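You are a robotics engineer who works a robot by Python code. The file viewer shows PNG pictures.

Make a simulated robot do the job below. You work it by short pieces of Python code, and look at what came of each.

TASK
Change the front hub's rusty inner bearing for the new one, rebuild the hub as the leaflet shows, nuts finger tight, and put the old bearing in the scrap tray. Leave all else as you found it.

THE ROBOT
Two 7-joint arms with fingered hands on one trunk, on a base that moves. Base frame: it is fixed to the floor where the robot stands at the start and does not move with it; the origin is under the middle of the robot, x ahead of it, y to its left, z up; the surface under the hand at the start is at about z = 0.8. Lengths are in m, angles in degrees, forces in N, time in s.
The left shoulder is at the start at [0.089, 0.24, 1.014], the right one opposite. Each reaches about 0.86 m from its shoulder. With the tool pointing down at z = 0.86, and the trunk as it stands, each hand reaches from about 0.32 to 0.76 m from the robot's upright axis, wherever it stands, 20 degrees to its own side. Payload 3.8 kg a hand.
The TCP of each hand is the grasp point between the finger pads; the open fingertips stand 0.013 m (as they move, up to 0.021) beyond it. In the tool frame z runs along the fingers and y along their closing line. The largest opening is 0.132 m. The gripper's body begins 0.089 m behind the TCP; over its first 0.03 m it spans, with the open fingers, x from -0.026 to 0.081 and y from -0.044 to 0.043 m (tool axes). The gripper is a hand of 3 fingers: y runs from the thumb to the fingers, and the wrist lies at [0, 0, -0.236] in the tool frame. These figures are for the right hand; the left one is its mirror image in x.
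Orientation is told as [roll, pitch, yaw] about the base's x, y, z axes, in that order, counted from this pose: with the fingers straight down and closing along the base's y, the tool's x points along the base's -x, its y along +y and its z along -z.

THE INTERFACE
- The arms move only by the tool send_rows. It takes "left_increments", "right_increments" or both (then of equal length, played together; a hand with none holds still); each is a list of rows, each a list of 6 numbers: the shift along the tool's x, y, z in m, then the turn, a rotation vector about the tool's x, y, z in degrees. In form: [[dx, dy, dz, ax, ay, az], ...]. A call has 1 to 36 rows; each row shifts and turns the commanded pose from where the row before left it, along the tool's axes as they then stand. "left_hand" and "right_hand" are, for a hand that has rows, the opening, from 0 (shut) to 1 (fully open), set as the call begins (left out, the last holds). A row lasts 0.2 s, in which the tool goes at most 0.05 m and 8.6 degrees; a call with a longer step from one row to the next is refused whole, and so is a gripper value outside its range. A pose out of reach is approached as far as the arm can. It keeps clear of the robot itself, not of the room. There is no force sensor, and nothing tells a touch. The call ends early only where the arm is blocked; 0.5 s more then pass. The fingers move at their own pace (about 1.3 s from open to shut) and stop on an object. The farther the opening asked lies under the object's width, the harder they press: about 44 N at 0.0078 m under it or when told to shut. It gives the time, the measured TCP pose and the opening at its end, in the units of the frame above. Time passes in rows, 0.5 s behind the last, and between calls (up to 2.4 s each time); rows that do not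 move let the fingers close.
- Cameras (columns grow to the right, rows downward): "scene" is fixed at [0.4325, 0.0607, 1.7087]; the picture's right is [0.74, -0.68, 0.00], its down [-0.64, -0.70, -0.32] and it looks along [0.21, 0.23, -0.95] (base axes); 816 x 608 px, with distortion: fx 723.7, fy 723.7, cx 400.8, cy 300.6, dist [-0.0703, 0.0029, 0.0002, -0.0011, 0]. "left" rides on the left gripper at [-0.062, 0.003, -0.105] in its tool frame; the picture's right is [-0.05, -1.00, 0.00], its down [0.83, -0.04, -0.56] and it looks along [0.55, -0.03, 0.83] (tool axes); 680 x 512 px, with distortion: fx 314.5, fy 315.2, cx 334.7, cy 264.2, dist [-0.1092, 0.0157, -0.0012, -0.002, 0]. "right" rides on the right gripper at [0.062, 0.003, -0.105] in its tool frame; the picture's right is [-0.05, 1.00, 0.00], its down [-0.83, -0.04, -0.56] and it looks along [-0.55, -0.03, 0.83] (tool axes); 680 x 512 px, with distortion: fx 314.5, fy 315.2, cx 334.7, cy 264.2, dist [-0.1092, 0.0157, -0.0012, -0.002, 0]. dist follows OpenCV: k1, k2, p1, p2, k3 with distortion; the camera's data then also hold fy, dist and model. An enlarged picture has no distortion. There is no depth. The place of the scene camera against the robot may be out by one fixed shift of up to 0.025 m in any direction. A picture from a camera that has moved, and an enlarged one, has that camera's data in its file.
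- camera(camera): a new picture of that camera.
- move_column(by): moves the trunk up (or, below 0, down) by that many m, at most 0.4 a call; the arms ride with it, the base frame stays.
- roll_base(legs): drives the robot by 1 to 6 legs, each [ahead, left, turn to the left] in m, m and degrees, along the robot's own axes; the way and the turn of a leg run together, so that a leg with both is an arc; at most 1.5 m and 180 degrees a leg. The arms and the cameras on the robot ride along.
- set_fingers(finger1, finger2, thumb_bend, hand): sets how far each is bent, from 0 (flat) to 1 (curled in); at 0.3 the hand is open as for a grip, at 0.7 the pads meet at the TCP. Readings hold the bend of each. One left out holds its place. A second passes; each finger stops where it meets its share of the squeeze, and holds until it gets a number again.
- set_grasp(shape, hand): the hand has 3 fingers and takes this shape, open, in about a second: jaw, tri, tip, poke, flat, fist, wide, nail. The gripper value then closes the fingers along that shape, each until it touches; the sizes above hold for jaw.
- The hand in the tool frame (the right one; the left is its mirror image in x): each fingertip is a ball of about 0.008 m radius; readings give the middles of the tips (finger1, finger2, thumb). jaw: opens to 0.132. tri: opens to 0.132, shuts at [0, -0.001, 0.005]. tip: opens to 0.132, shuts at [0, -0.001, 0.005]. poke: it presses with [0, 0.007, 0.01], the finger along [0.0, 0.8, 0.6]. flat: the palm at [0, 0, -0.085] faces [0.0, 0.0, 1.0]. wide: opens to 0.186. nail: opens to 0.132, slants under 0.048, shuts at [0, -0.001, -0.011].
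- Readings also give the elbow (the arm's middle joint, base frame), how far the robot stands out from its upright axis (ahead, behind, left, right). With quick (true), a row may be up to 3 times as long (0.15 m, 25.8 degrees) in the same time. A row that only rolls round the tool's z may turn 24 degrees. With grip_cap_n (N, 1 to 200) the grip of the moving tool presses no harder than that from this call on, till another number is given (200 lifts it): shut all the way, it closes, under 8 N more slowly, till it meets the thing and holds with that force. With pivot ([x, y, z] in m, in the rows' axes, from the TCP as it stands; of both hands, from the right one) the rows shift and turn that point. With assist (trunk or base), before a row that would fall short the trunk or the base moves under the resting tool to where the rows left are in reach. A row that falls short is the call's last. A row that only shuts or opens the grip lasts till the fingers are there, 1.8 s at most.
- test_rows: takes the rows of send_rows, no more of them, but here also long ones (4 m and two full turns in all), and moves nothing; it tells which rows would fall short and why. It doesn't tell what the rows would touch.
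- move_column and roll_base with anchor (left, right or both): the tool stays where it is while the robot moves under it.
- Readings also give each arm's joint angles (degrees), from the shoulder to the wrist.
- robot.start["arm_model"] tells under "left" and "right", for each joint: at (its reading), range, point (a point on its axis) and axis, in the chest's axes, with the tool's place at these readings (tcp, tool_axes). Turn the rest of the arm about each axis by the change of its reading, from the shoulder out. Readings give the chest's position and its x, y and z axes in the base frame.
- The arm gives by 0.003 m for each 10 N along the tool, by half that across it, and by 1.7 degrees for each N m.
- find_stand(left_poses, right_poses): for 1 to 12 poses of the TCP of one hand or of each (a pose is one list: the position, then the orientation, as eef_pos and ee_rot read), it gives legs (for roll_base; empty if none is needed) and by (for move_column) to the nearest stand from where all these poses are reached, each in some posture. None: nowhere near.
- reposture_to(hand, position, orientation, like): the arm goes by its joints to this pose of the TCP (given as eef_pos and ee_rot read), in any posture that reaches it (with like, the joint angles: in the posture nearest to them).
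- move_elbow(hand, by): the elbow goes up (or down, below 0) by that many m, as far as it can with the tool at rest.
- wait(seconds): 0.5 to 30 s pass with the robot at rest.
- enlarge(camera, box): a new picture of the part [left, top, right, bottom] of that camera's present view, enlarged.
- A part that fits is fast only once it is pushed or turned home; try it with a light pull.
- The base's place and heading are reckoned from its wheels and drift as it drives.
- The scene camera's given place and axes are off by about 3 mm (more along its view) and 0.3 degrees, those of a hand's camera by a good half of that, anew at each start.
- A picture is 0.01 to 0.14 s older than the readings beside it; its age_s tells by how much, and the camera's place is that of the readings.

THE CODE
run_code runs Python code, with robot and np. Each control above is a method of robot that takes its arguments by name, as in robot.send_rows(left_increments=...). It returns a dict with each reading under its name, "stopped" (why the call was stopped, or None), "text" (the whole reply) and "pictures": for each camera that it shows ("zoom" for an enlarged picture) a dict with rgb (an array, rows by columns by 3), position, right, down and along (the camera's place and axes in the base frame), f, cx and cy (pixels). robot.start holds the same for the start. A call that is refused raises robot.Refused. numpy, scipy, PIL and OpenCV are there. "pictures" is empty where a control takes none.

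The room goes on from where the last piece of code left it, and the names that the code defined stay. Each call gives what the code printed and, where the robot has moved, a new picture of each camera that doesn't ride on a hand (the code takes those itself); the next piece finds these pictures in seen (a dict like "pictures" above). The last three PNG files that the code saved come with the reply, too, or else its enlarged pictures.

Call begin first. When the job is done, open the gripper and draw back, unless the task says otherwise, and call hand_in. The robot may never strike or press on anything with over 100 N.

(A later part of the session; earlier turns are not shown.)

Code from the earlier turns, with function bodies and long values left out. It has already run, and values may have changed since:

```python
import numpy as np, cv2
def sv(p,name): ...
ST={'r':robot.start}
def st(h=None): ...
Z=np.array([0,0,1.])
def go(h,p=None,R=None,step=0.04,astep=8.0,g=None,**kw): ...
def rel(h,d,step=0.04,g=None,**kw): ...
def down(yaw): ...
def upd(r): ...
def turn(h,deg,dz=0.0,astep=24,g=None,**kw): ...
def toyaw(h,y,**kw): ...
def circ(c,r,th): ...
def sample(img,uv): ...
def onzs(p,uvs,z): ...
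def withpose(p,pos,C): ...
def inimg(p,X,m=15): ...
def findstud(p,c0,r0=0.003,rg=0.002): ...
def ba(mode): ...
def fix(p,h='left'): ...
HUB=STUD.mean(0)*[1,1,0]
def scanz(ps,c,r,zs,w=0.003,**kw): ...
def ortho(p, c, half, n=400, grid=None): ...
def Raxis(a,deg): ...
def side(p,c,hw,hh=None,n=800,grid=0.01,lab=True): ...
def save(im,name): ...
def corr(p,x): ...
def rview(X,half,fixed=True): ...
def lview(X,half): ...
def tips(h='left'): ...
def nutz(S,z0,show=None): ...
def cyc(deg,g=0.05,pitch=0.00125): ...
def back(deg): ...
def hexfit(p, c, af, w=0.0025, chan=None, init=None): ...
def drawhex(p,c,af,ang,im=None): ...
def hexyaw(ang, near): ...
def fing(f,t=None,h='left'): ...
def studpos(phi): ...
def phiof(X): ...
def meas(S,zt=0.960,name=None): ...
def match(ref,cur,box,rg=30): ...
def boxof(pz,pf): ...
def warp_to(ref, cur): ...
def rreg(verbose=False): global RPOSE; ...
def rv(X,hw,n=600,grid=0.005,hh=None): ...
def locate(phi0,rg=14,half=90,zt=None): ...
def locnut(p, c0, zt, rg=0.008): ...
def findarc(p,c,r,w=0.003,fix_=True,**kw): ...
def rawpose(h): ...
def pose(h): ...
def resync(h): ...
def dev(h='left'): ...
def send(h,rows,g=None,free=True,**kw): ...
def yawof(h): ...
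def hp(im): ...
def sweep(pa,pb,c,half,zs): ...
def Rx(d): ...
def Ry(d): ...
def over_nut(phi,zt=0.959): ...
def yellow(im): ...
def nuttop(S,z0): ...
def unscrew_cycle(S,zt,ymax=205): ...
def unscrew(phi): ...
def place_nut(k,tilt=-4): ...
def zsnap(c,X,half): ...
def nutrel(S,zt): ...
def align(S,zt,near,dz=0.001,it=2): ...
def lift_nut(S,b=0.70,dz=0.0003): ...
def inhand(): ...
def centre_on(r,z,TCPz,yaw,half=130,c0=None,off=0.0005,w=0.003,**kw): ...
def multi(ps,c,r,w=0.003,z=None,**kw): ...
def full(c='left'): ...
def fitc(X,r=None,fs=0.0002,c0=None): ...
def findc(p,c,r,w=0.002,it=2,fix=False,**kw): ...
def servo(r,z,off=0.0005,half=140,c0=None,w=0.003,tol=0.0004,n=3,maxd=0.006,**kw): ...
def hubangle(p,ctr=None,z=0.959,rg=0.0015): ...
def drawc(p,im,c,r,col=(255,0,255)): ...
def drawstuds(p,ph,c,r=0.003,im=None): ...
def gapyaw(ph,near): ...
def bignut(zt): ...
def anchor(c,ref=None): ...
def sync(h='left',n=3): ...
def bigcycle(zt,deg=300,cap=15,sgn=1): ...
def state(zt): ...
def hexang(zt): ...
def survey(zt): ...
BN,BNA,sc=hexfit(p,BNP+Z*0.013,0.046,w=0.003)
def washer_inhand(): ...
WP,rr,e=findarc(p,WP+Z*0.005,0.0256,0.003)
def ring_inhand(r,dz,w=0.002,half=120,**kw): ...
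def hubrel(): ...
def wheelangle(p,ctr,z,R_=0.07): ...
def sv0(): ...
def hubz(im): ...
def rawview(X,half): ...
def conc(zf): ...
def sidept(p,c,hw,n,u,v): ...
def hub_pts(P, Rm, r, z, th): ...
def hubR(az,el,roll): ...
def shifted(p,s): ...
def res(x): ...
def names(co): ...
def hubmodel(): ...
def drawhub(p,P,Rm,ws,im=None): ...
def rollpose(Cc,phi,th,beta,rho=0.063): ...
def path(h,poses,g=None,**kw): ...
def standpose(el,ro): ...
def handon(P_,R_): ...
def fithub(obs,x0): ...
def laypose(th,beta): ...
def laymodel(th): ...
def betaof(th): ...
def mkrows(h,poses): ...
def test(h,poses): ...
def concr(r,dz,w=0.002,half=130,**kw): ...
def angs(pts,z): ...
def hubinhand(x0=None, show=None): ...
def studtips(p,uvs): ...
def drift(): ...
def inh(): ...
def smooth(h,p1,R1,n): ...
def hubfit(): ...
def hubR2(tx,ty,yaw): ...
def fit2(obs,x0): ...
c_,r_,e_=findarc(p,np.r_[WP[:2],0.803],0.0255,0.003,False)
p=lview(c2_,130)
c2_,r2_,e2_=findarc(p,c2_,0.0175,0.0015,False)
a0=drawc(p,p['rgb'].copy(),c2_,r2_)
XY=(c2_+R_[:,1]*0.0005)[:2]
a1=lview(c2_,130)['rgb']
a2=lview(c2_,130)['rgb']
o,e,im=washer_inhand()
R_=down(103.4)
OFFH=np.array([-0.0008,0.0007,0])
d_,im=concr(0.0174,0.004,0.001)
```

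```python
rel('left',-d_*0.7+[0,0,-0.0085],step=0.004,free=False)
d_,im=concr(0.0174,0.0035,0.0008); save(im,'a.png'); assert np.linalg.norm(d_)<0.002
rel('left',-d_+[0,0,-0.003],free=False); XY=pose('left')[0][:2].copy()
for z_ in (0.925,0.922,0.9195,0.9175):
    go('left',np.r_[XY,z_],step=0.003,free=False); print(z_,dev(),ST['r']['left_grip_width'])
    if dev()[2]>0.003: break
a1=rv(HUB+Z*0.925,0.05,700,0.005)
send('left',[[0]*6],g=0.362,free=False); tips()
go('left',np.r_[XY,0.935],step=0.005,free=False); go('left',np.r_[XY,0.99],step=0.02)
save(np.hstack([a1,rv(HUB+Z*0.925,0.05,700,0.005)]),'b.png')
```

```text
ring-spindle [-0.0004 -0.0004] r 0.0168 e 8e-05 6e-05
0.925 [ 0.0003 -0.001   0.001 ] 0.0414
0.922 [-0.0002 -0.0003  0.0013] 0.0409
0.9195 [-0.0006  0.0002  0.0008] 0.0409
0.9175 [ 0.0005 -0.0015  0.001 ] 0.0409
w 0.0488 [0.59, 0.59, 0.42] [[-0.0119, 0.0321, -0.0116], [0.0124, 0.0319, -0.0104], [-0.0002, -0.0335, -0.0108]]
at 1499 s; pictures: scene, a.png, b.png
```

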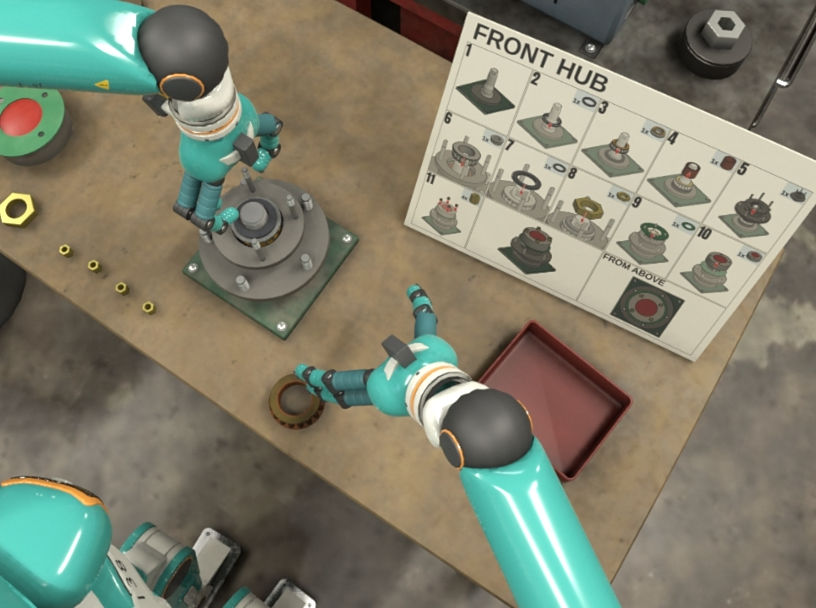

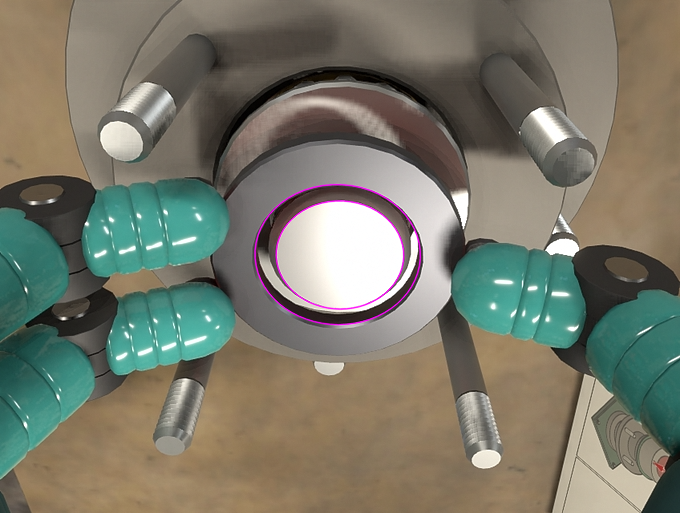

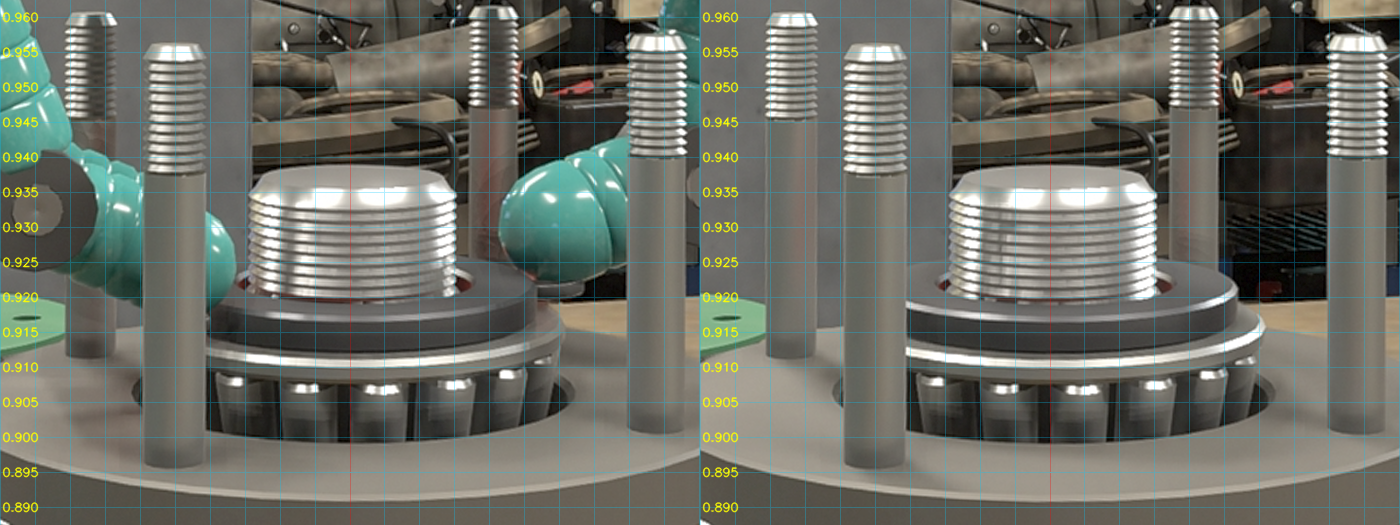

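```python
ST['bad']=False
upd(robot.set_grasp(shape='jaw',hand='left')); send('left',[[0]*6],g=0.52)
go('left',np.r_[BN[:2],0.99],down(9),step=0.035); go('left',np.r_[BN[:2],0.85],down(9),step=0.03); sync('left'); print(ST['bad'],BN,BNA)
p=lview(np.r_[BN[:2],0.811],120); sv(p,'a.png')
```

```text
False [0.3387 0.7494 0.811 ] 39.18750000000001
at 1508 s; pictures: scene, a.png
```

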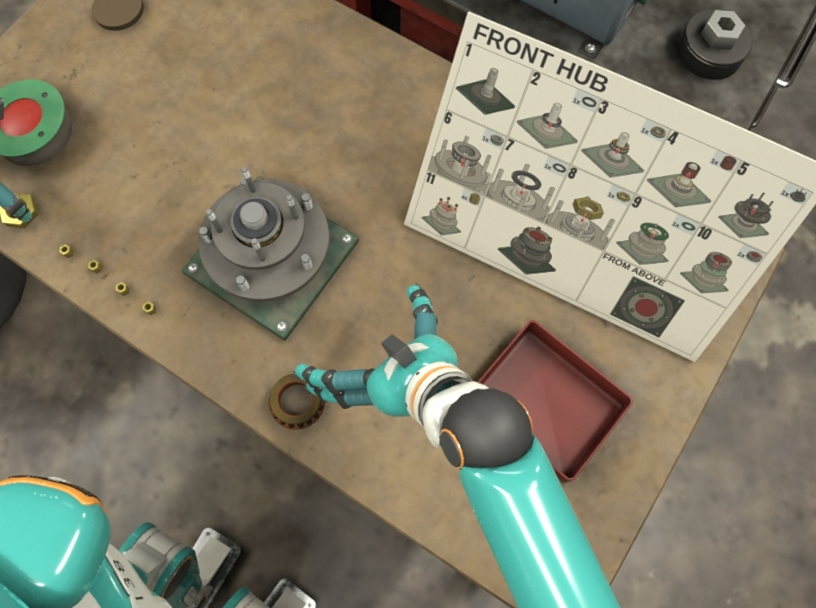

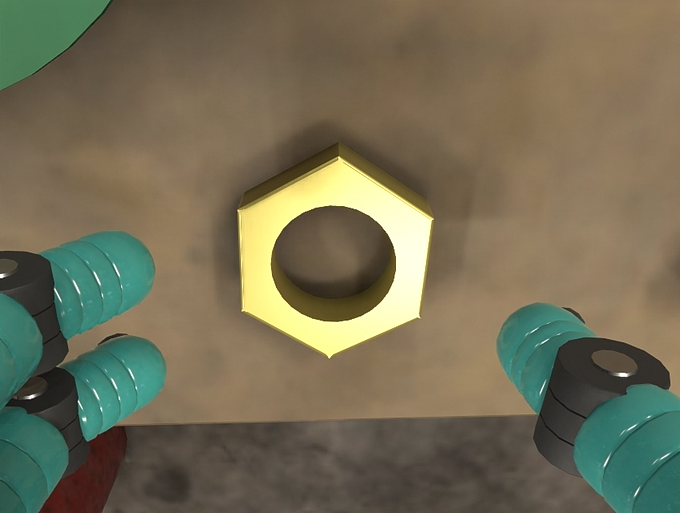

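```python
c_,ang,sc=hexfit(p,BN,0.046,w=0.003); print(c_,ang,sc); y_=hexyaw(ang,9)
go('left',np.r_[c_[:2],0.826],down(y_),step=0.01)
p=lview(c_,120); c_,ang,sc=hexfit(p,c_,0.046,w=0.0015); print(c_-pose('left')[0],ang,sc)
go('left',np.r_[c_[:2],0.8138],down(hexyaw(ang,9)),step=0.005,free=False); print(dev())
send('left',[[0]*6],g=0.2,grip_cap_n=12,free=False); tips(); print(dev())
rel('left',[0,0,0.024],step=0.008,free=False)
o,rr,e,im=ring_inhand(0.015,0.002); print(o,rr,e); save(im,'a.png')
rel('left',[0,0,0.16],step=0.025)
R_=down(103.4); go('left',np.r_[HUB[:2],0.995],R_,step=0.025); sync('left'); print(ST['bad'])
OFFH=o*[1,1,0]
go('left',np.r_[HUB[:2],0.957]-R_@OFFH,R_,step=0.01,free=False)
o,rr,e,im=ring_inhand(0.015,0.002); print(o,rr,e); save(im,'b.png')
save(rv(HUB+Z*0.945,0.05,1000,0.005),'c.png')
```

```text
[0.339 0.75  0.811] 39.37500000000001 9.80562617545234
[-0.0002  0.0007 -0.0149] 39.37500000000001 11.207609235397893
[0.0002 0.0007 0.    ]
w 0.0427 [0.57, 0.57, 0.58] [[-0.0123, 0.0291, 0.0052], [0.0113, 0.0288, 0.0051], [0.0004, -0.0291, 0.0034]]
[-0.      0.0006 -0.0002]
[-0.0001  0.0002  0.002 ] 0.01520764767181907 4.890239546104756e-05
False
[-0.0003  0.0003  0.002 ] 0.015216631689168605 4.68832428414008e-05
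at 1520 s; pictures: scene, a.png, b.png, c.png
```

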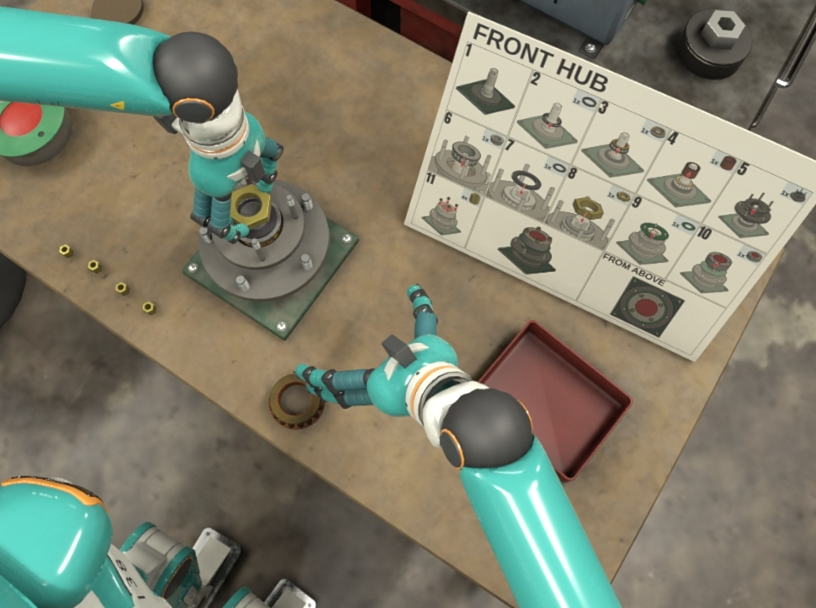

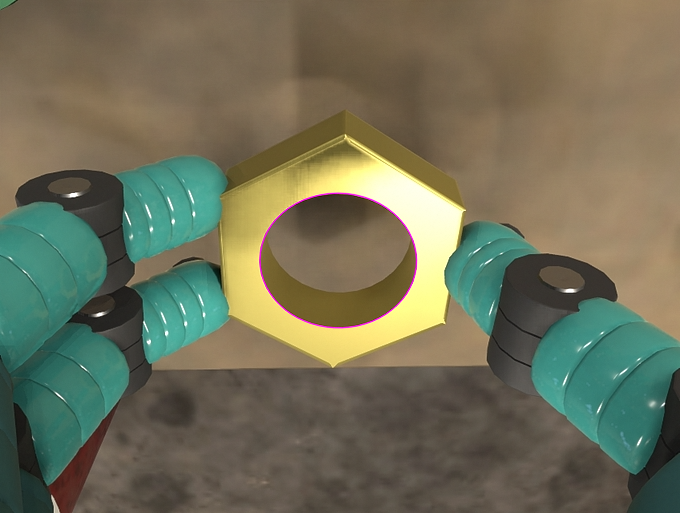

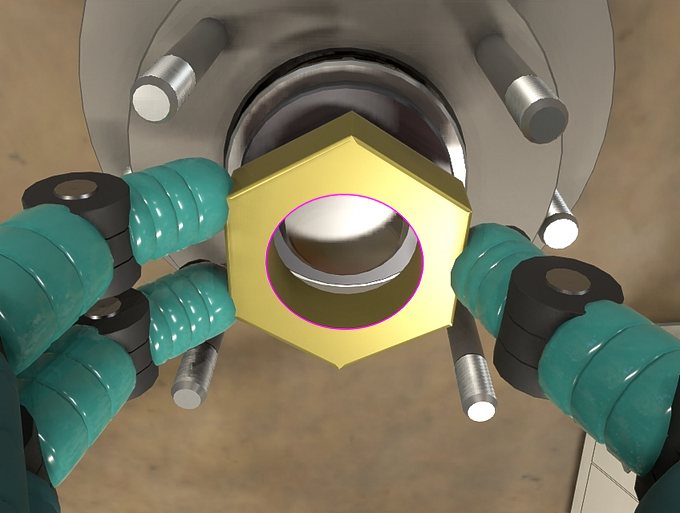

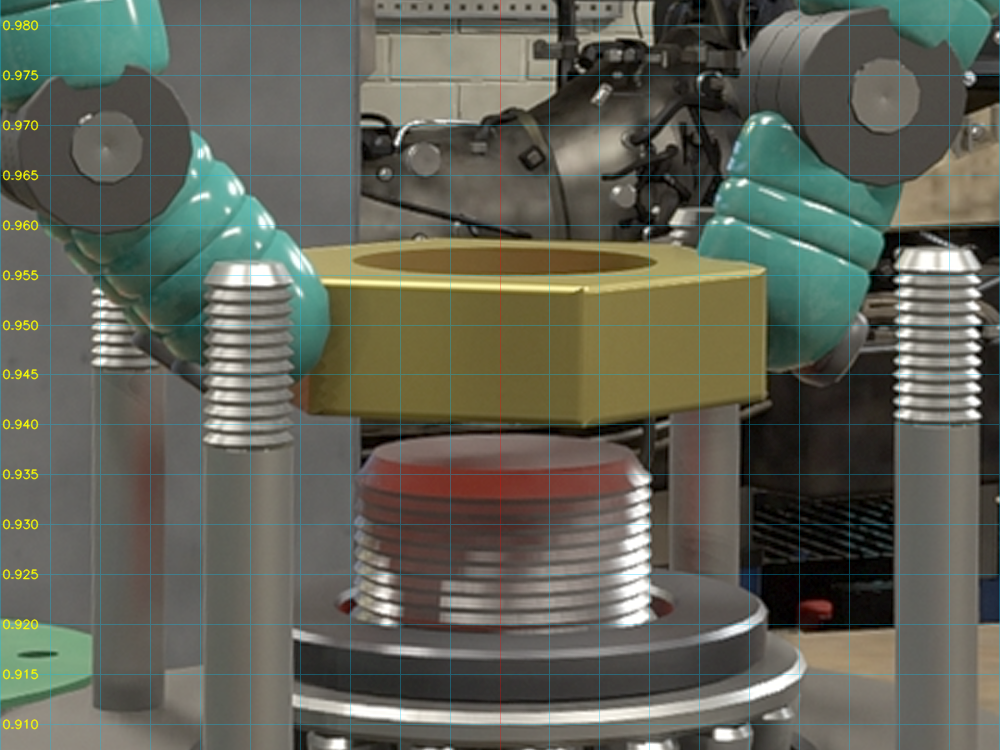

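```python
OFFH=np.zeros(3)
rel('left',[0,0,-0.004],free=False)
d_,im=concr(0.0151,-0.0006,0.0008); save(im,'a.png'); assert np.linalg.norm(d_)<0.002
rel('left',-d_+[0,0,-0.002],free=False); XY=pose('left')[0][:2].copy()
for z_ in (0.948,0.945,0.943,0.941):
    go('left',np.r_[XY,z_],step=0.003,free=False); print(z_,dev(),ST['r']['left_grip_width'])
    if dev()[2]>0.003: break
d_,im=concr(0.0151,-0.0006,0.0008); save(im,'b.png')
save(rv(HUB+Z*0.94,0.05,1000,0.005),'c.png')
```

```text
ring-spindle [0.0001 0.0013] r 0.015 e 5e-05 0.00022
0.948 [0.0015 0.0003 0.0013] 0.0412
0.945 [ 0.0007 -0.0001  0.0012] 0.0412
0.943 [0.0001 0.0015 0.0013] 0.0412
0.941 [0.0003 0.0014 0.003 ] 0.0416
ring-spindle [-0.0002  0.0008] r 0.015 e 6e-05 3e-05
at 1524 s; pictures: scene, a.png, b.png, c.png
```

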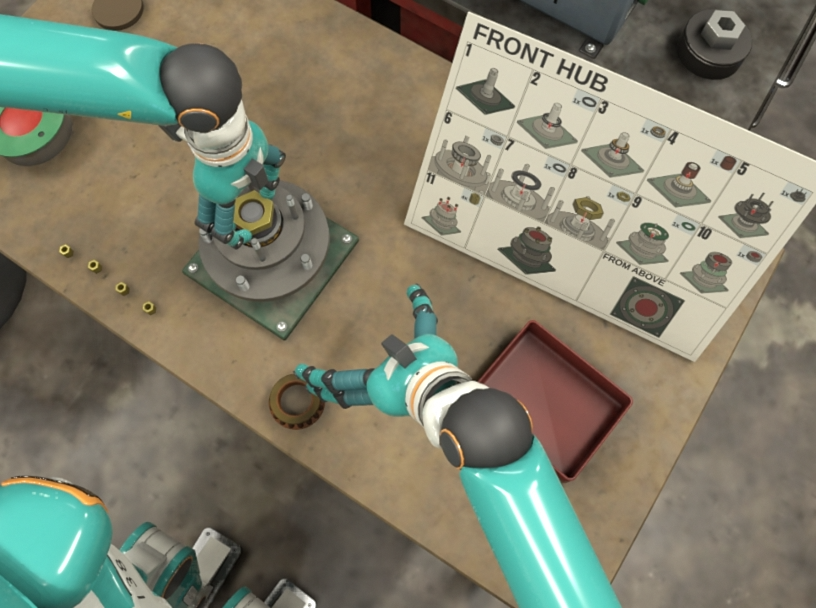

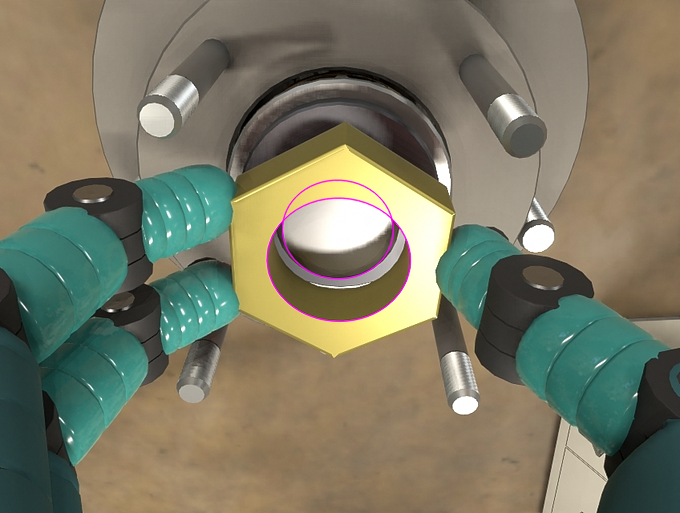

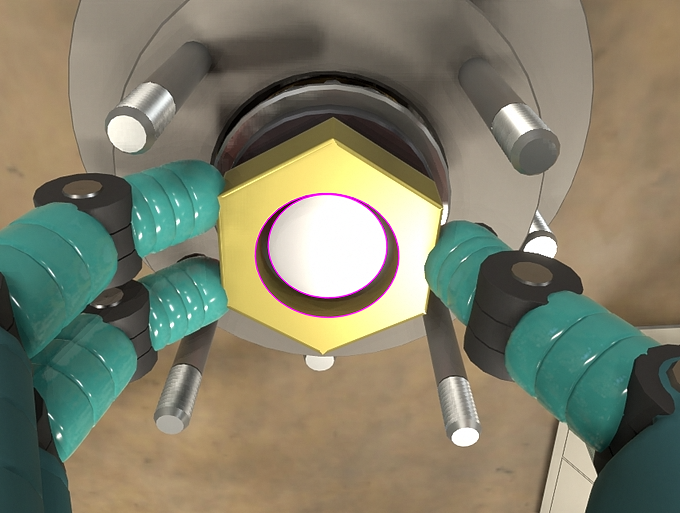

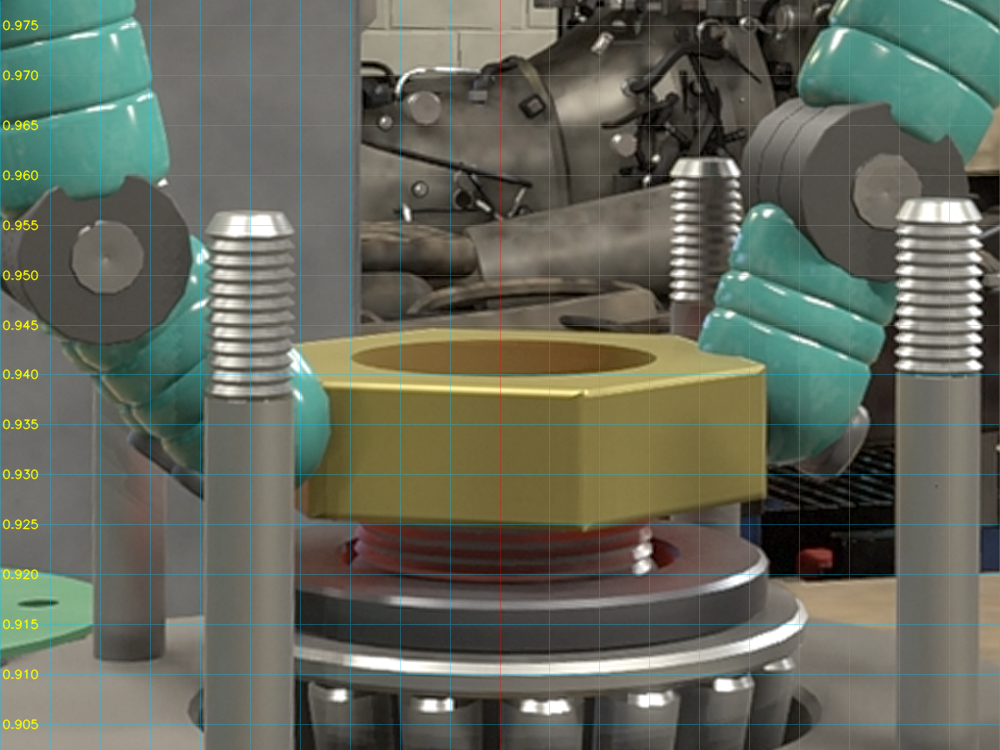

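```python
turn('left',-8,astep=2,free=False); print(dev())
rel('left',[0,0,0.0015],free=False)
send('left',[[0]*6],g=1.0,grip_cap_n=12,free=False); sync('left')
def sf(f1,f2,t): return upd(robot.set_fingers(finger1=f1,finger2=f2,thumb_bend=t,hand='left'))
def nutpose(zt):
    p=lview(HUB+Z*zt,140); c,ang,sc=hexfit(p,np.r_[HUB[:2],zt],0.046,w=0.002); cs,rs_,es=findarc(p,np.r_[HUB[:2],0.9375],0.013,0.002)
    return c,ang,sc,p
PV2=np.array([-0.006,0,0])
zt=0.9418
c,ang,sc,p=nutpose(zt); print(c-HUB,ang,sc)
R_=down(44); go('left',np.r_[c[:2],zt+0.0005]-R_@PV2,R_,astep=8,free=False)
c,ang,sc,p=nutpose(zt); print(c-HUB,ang,sc); a0=drawhex(p,c,0.046,ang)
sf(0.52,0.3,0.52); tips(); a1=lview(HUB+Z*zt,140)['rgb']
sf(0.62,0.3,0.62); tips(); print(dev()); a2=lview(HUB+Z*zt,140)['rgb']
save(np.vstack([np.hstack([a0,a1]),np.hstack([a2,rv(HUB+Z*0.94,0.05,684,0.005)[:513,:680]])]),'a.png')
```

```text
[0.0001 0.0014 0.0028]
[-0.0003  0.0003  0.9418] 5.625000000000001 8.332697223640144
[-0.0009  0.0009  0.9418] 5.25 8.21059238088857
w 0.114 [0.41, 0.3, 0.3] [[-0.0122, 0.0561, 0.0091], [0.0118, 0.0736, 0.0054], [0.0001, -0.0734, 0.0048]]
w 0.0587 [0.56, 0.3, 0.62] [[-0.0117, 0.029, 0.0091], [0.0118, 0.0736, 0.0054], [-0.0003, -0.0433, 0.0105]]
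[ 0.0007 -0.0001 -0.0008]
at 1532 s; pictures: scene, a.png
```

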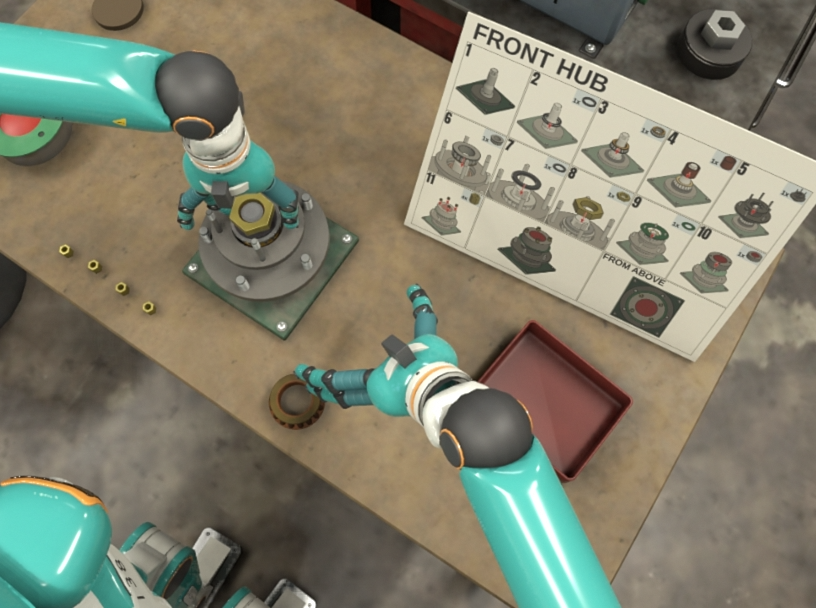

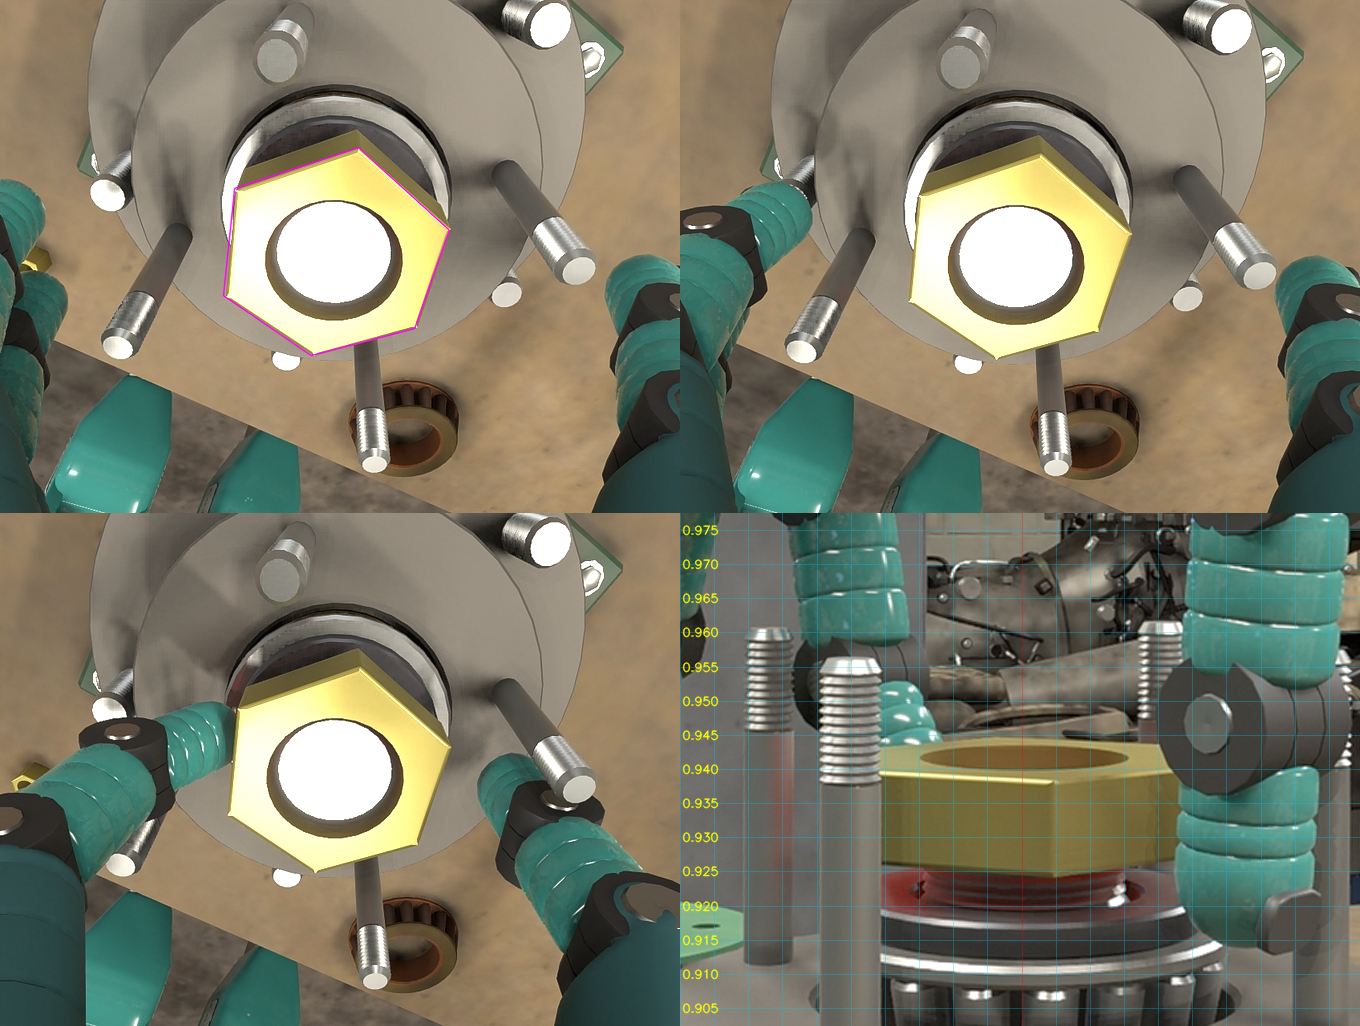

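```python
upd(robot.wait(seconds=1)); tips()
turn('left',-6,astep=3,pivot=list(PV2),free=False); tips(); print(dev())
a1=lview(HUB+Z*zt,140)['rgb']
sf(0.64,0.3,0.70); tips(); print(dev()); a2=lview(HUB+Z*zt,140)['rgb']
save(np.hstack([a1,a2]),'a.png'); save(rv(HUB+Z*0.95,0.08,900,0.005),'b.png')
```

```text
w 0.0443 [0.57, 0.3, 0.61] [[-0.0116, 0.0297, 0.0078], [0.0118, 0.0736, 0.0054], [-0.0002, -0.0291, 0.0061]]
w 0.0437 [0.55, 0.3, 0.61] [[-0.0123, 0.0311, 0.0085], [0.0118, 0.0736, 0.0054], [0.0007, -0.0262, 0.0051]]
[ 0.0027 -0.002  -0.0012]
w 0.0438 [0.55, 0.3, 0.63] [[-0.0123, 0.0311, 0.0085], [0.0118, 0.0736, 0.0054], [0.0004, -0.0269, 0.0064]]
[ 0.0026 -0.0026  0.0004]
at 1535 s; pictures: scene, a.png, b.png
```

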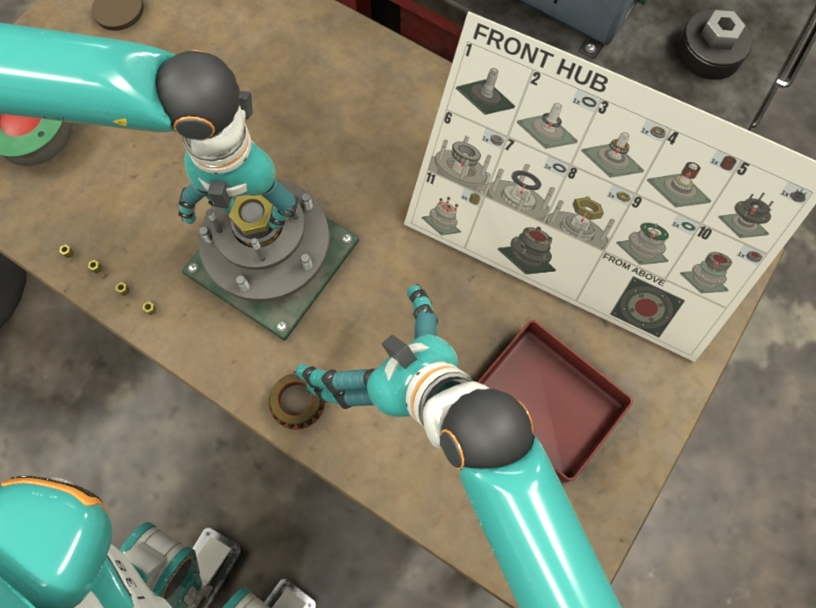

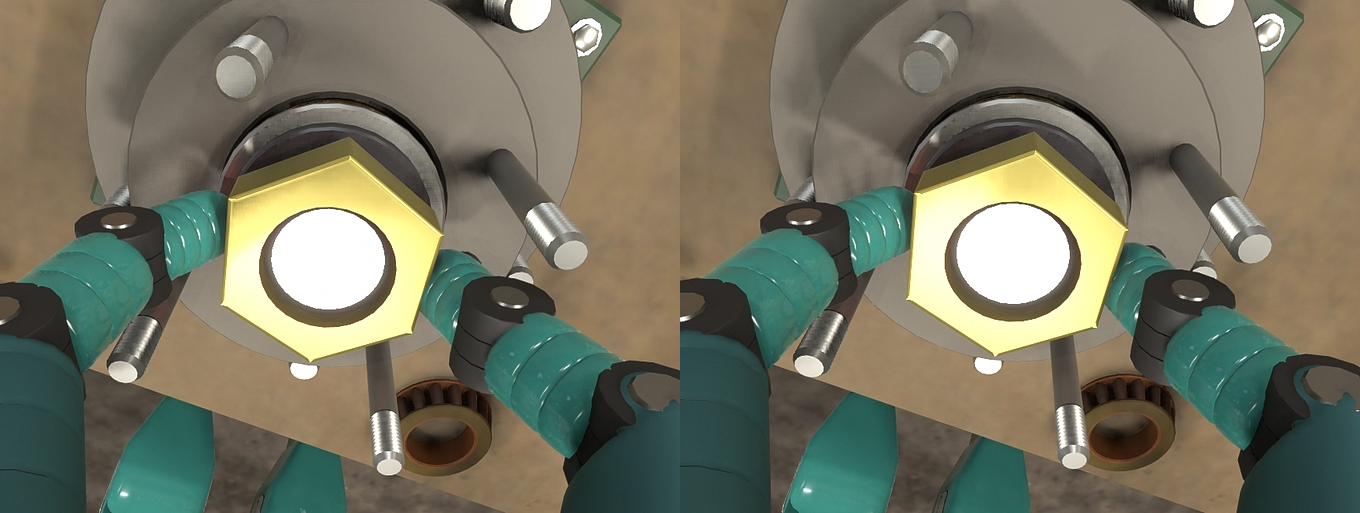

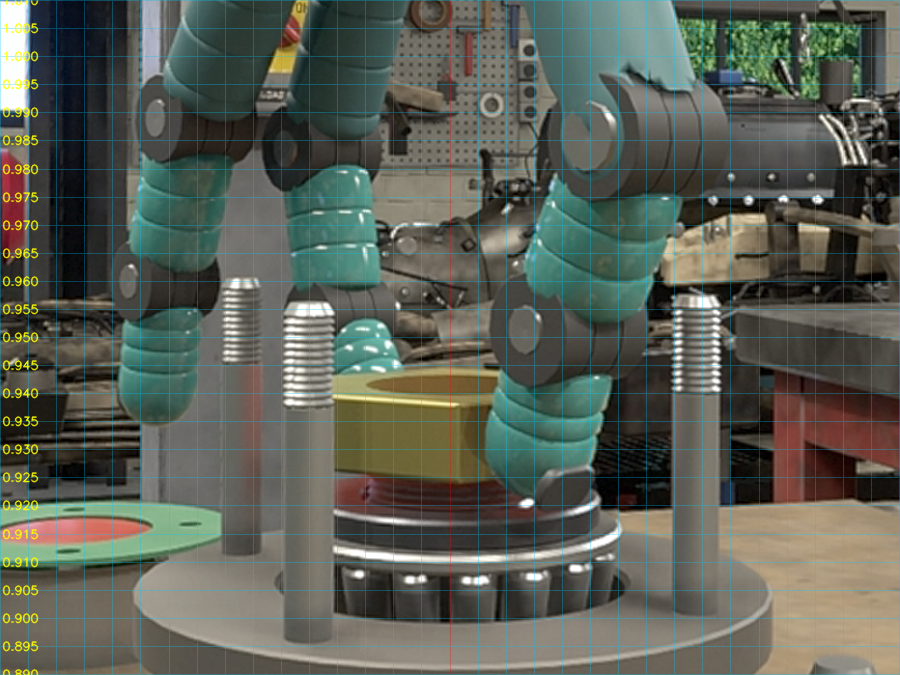

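```python
turn('left',-39,astep=10,pivot=list(PV2),free=False); tips(); print(dev())
a1=lview(HUB+Z*zt,140)['rgb']
t0=ST['r']['time_s']; send('left',[[0]*6],g=1.0,free=False); tips(); print(dev(),ST['r']['time_s']-t0)
c,ang,sc,p=nutpose(zt); ph,cc,s_=hubangle(p); print(c-HUB,ang,sc,ph)
save(np.hstack([a1,drawhex(p,c,0.046,ang)]),'a.png'); save(rv(HUB+Z*0.94,0.05,900,0.005),'b.png')
```

```text
w 0.0438 [0.55, 0.3, 0.63] [[-0.0123, 0.0311, 0.0085], [0.0118, 0.0736, 0.0054], [0.0004, -0.0269, 0.0064]]
[ 0.0017 -0.0024 -0.0004]
w 0.0623 [0.53, 0.29, 0.58] [[-0.0127, 0.0359, 0.0082], [0.0116, 0.0755, 0.005], [-0.0001, -0.0332, 0.0059]]
[ 0.0009 -0.0013  0.0003] 0.7999999999999545
[-0.0003  0.0005  0.9418] 24.187500000000004 7.970770150023402 58.3125
at 1538 s; pictures: scene, a.png, b.png
```

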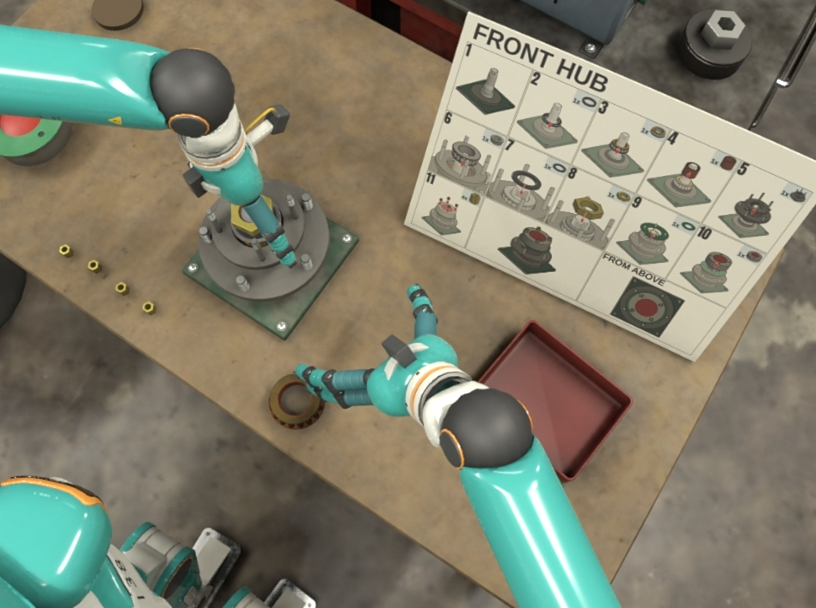

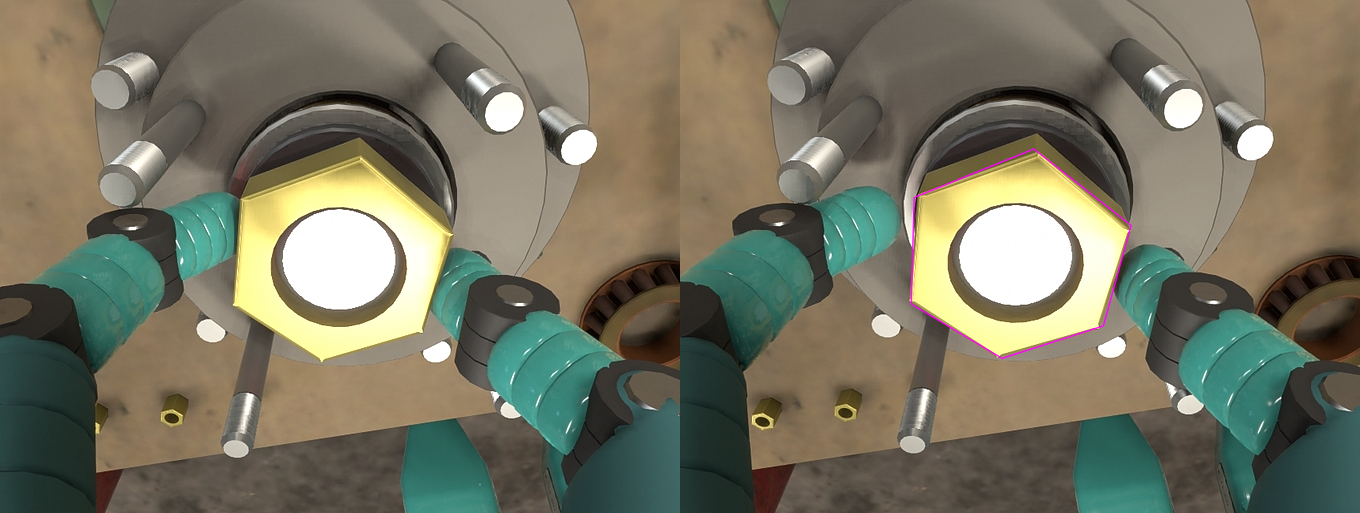

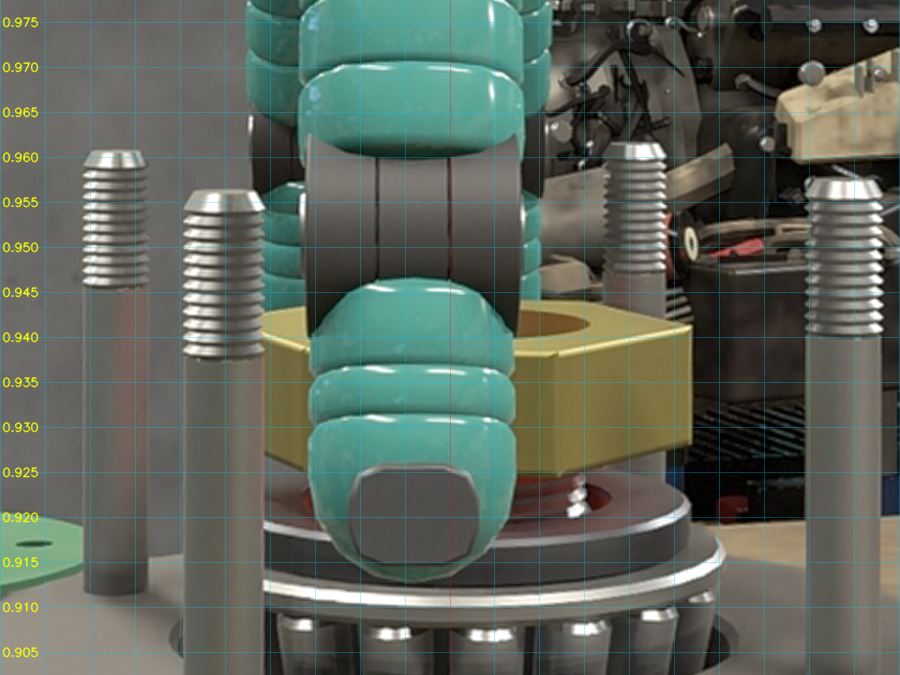

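```python
def ftip(): return np.array(ST['r']['left_fingertips'])
def wide_open():
    send('left',[[0]*6],g=1.0,free=False)
    for k in range(8):
        if np.abs(ftip()[:,1]).min()>0.069: return
        upd(robot.wait(seconds=0.5))
    raise Exception('not open')
def grip2():
    sf(0.61,0.3,0.625)
    for k in range(8):
        f=ftip()
        if f[0,1]-f[2,1]<0.0625: break
        last=f[0,1]-f[2,1]; upd(robot.wait(seconds=0.5)); f=ftip()
        if k>2 and abs(last-(f[0,1]-f[2,1]))<0.001 and last<0.07: break
    return f[0,1]-f[2,1]
BIG={'zt':0.9416,'tot':49,'ang':24.2,'ph':58.3}
def stroke(verbose=True):
    zt=BIG['zt']; g0=(BIG['ph']-45+8.1)%90
    cand=[]
    for k in (0,-1):
        y0=g0+90*k+23; mis=(BIG['ang']-(y0+86)+30)%60-30; cand.append((abs(mis),y0,mis))
    _,y0,mis=min(cand); y1=y0-46
    if mis<-8: y0+=mis+8
    toyaw('left',y0,astep=20,free=True)
    c,ang,sc,p=nutpose(zt); R_=down(y0); tp=pose('left')[0]; d=np.r_[c[:2],zt+0.0028]-R_@PV2-tp
    assert np.linalg.norm(d[:2])<0.012 and abs((ang-BIG['ang']+30)%60-30)<3,(d,ang,sc)
    go('left',tp+d,R_,free=False)
    w=grip2(); d1=dev()
    turn('left',y1-y0,astep=12,pivot=list(PV2),free=False); d2=dev()
    wide_open()
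    c,ang2,sc,p=nutpose(zt); da=(ang-ang2+8)%60-8
    BIG['ang']=ang2; BIG['tot']+=da; BIG['zt']-=0.0015*da/360
    if verbose: print('y0 %.0f mis %.0f w %.4f turned %.1f/%.0f tot %.0f zt %.4f'%(y0,mis,w,da,y0-y1,BIG['tot'],BIG['zt']),d1.round(4),d2.round(4),round(sc,1),ST['r']['time_s'])
    return da,y0-y1,p
wide_open(); sync('left')
s0=rv(HUB+Z*0.935,0.04,700,0.002)
import time; t0=time.time()
for k in range(8):
    da,dd,p=stroke()
    if da<dd*0.5: break
print(hubangle(p)[0], time.time()-t0)
toyaw('left',-80); save(np.hstack([s0,rv(HUB+Z*0.935,0.04,700,0.002)]),'b.png')
```

```text
y0 44 mis 14 w 0.0613 turned 48.4/46 tot 97 zt 0.9414 [-0.0001  0.0002 -0.0018] [ 0.0006 -0.0009 -0.0013] 8.5 1546.2
y0 -46 mis -7 w 0.0582 turned 43.7/46 tot 141 zt 0.9412 [-0.0019  0.0007 -0.0006] [-0.0041  0.0011 -0.0018] 9.8 1553.6
y0 -46 mis 8 w 0.0595 turned 48.0/46 tot 189 zt 0.9410 [-0.001  -0.0003 -0.0007] [-0.0035  0.0001 -0.0032] 9.0 1560.6
y0 42 mis -10 w 0.0608 turned 41.1/44 tot 230 zt 0.9408 [ 0.0002 -0.0008 -0.    ] [-0.0001 -0.0011 -0.0011] 8.3 1568.4
y0 44 mis 9 w 0.0614 turned 46.7/46 tot 277 zt 0.9407 [0.0001 0.0005 0.0003] [ 0.0001 -0.0029 -0.001 ] 7.9 1575.8
y0 -46 mis -8 w 0.0590 turned 45.2/46 tot 322 zt 0.9405 [-0.0002  0.0002 -0.0008] [-0.002  -0.0006 -0.0018] 9.4 1583.1
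y0 -46 mis 6 w 0.0605 turned 47.1/46 tot 369 zt 0.9403 [-0.0003 -0.0006 -0.0002] [-0.0031 -0.0006 -0.0021] 8.4 1590.1
y0 41 mis -11 w 0.0610 turned 36.6/43 tot 406 zt 0.9401 [-0.001   0.0005 -0.0008] [-0.0004 -0.0033  0.0001] 7.6 1598.1
57.875 256.98646354675293
at 1600 s; pictures: scene, b.png
```

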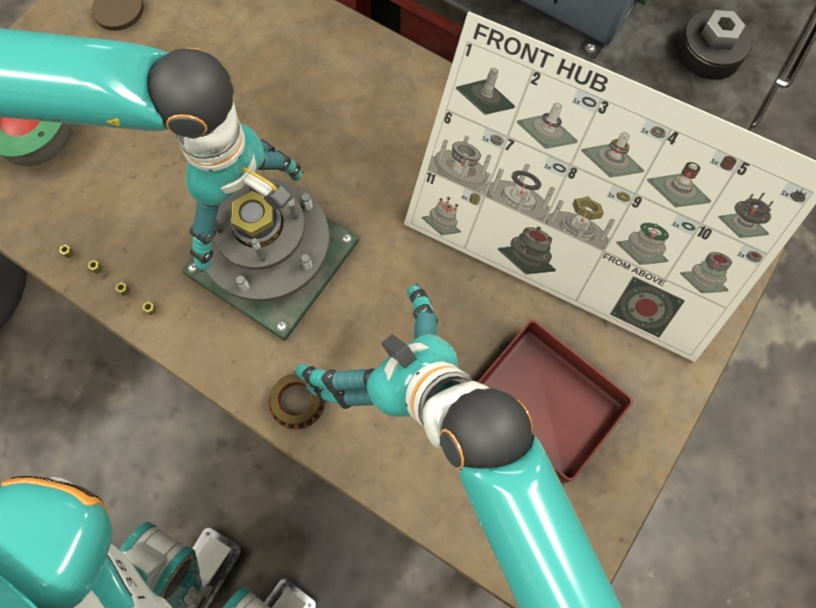

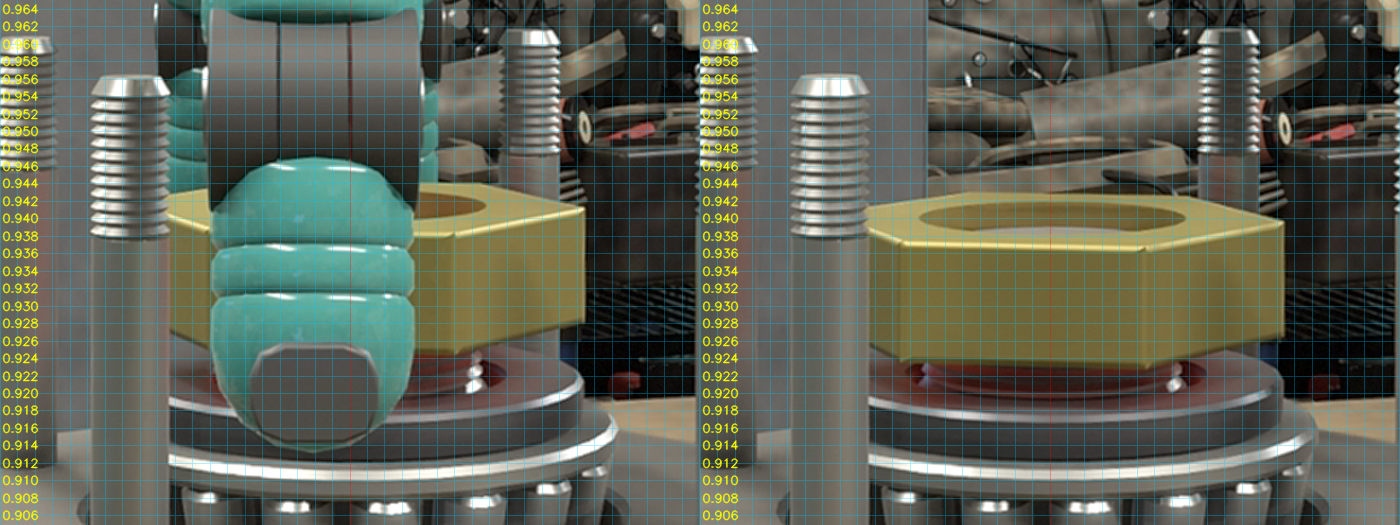

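```python
BIG['ph']=57.9
for k in range(9):
    da,dd,p=stroke()
    if da<dd*0.5: break
BIG['ph']=hubangle(p)[0]; print(BIG)
toyaw('left',-80); save(rv(HUB+Z*0.935,0.04,700,0.002),'b.png')
```

```text
Traceback (most recent call last):
  File "code193", line 3, in <module>
    da,dd,p=stroke()
            ~~~~~~^^
  File "code192", line 26, in stroke
    assert np.linalg.norm(d[:2])<0.012 and abs((ang-BIG['ang']+30)%60-30)<3,(d,ang,sc)
           ^^^^^^^^^^^^^^^^^^^^^^^^^^^^^^^^^^^^^^^^^^^^^^^^^^^^^^^^^^^^^^^^
AssertionError: (array([ 0.0026, -0.0064,  0.0001]), np.float64(18.375), np.float64(7.483858185393577))
at 1601 s; pictures: scene, 3126_zoom.png
```

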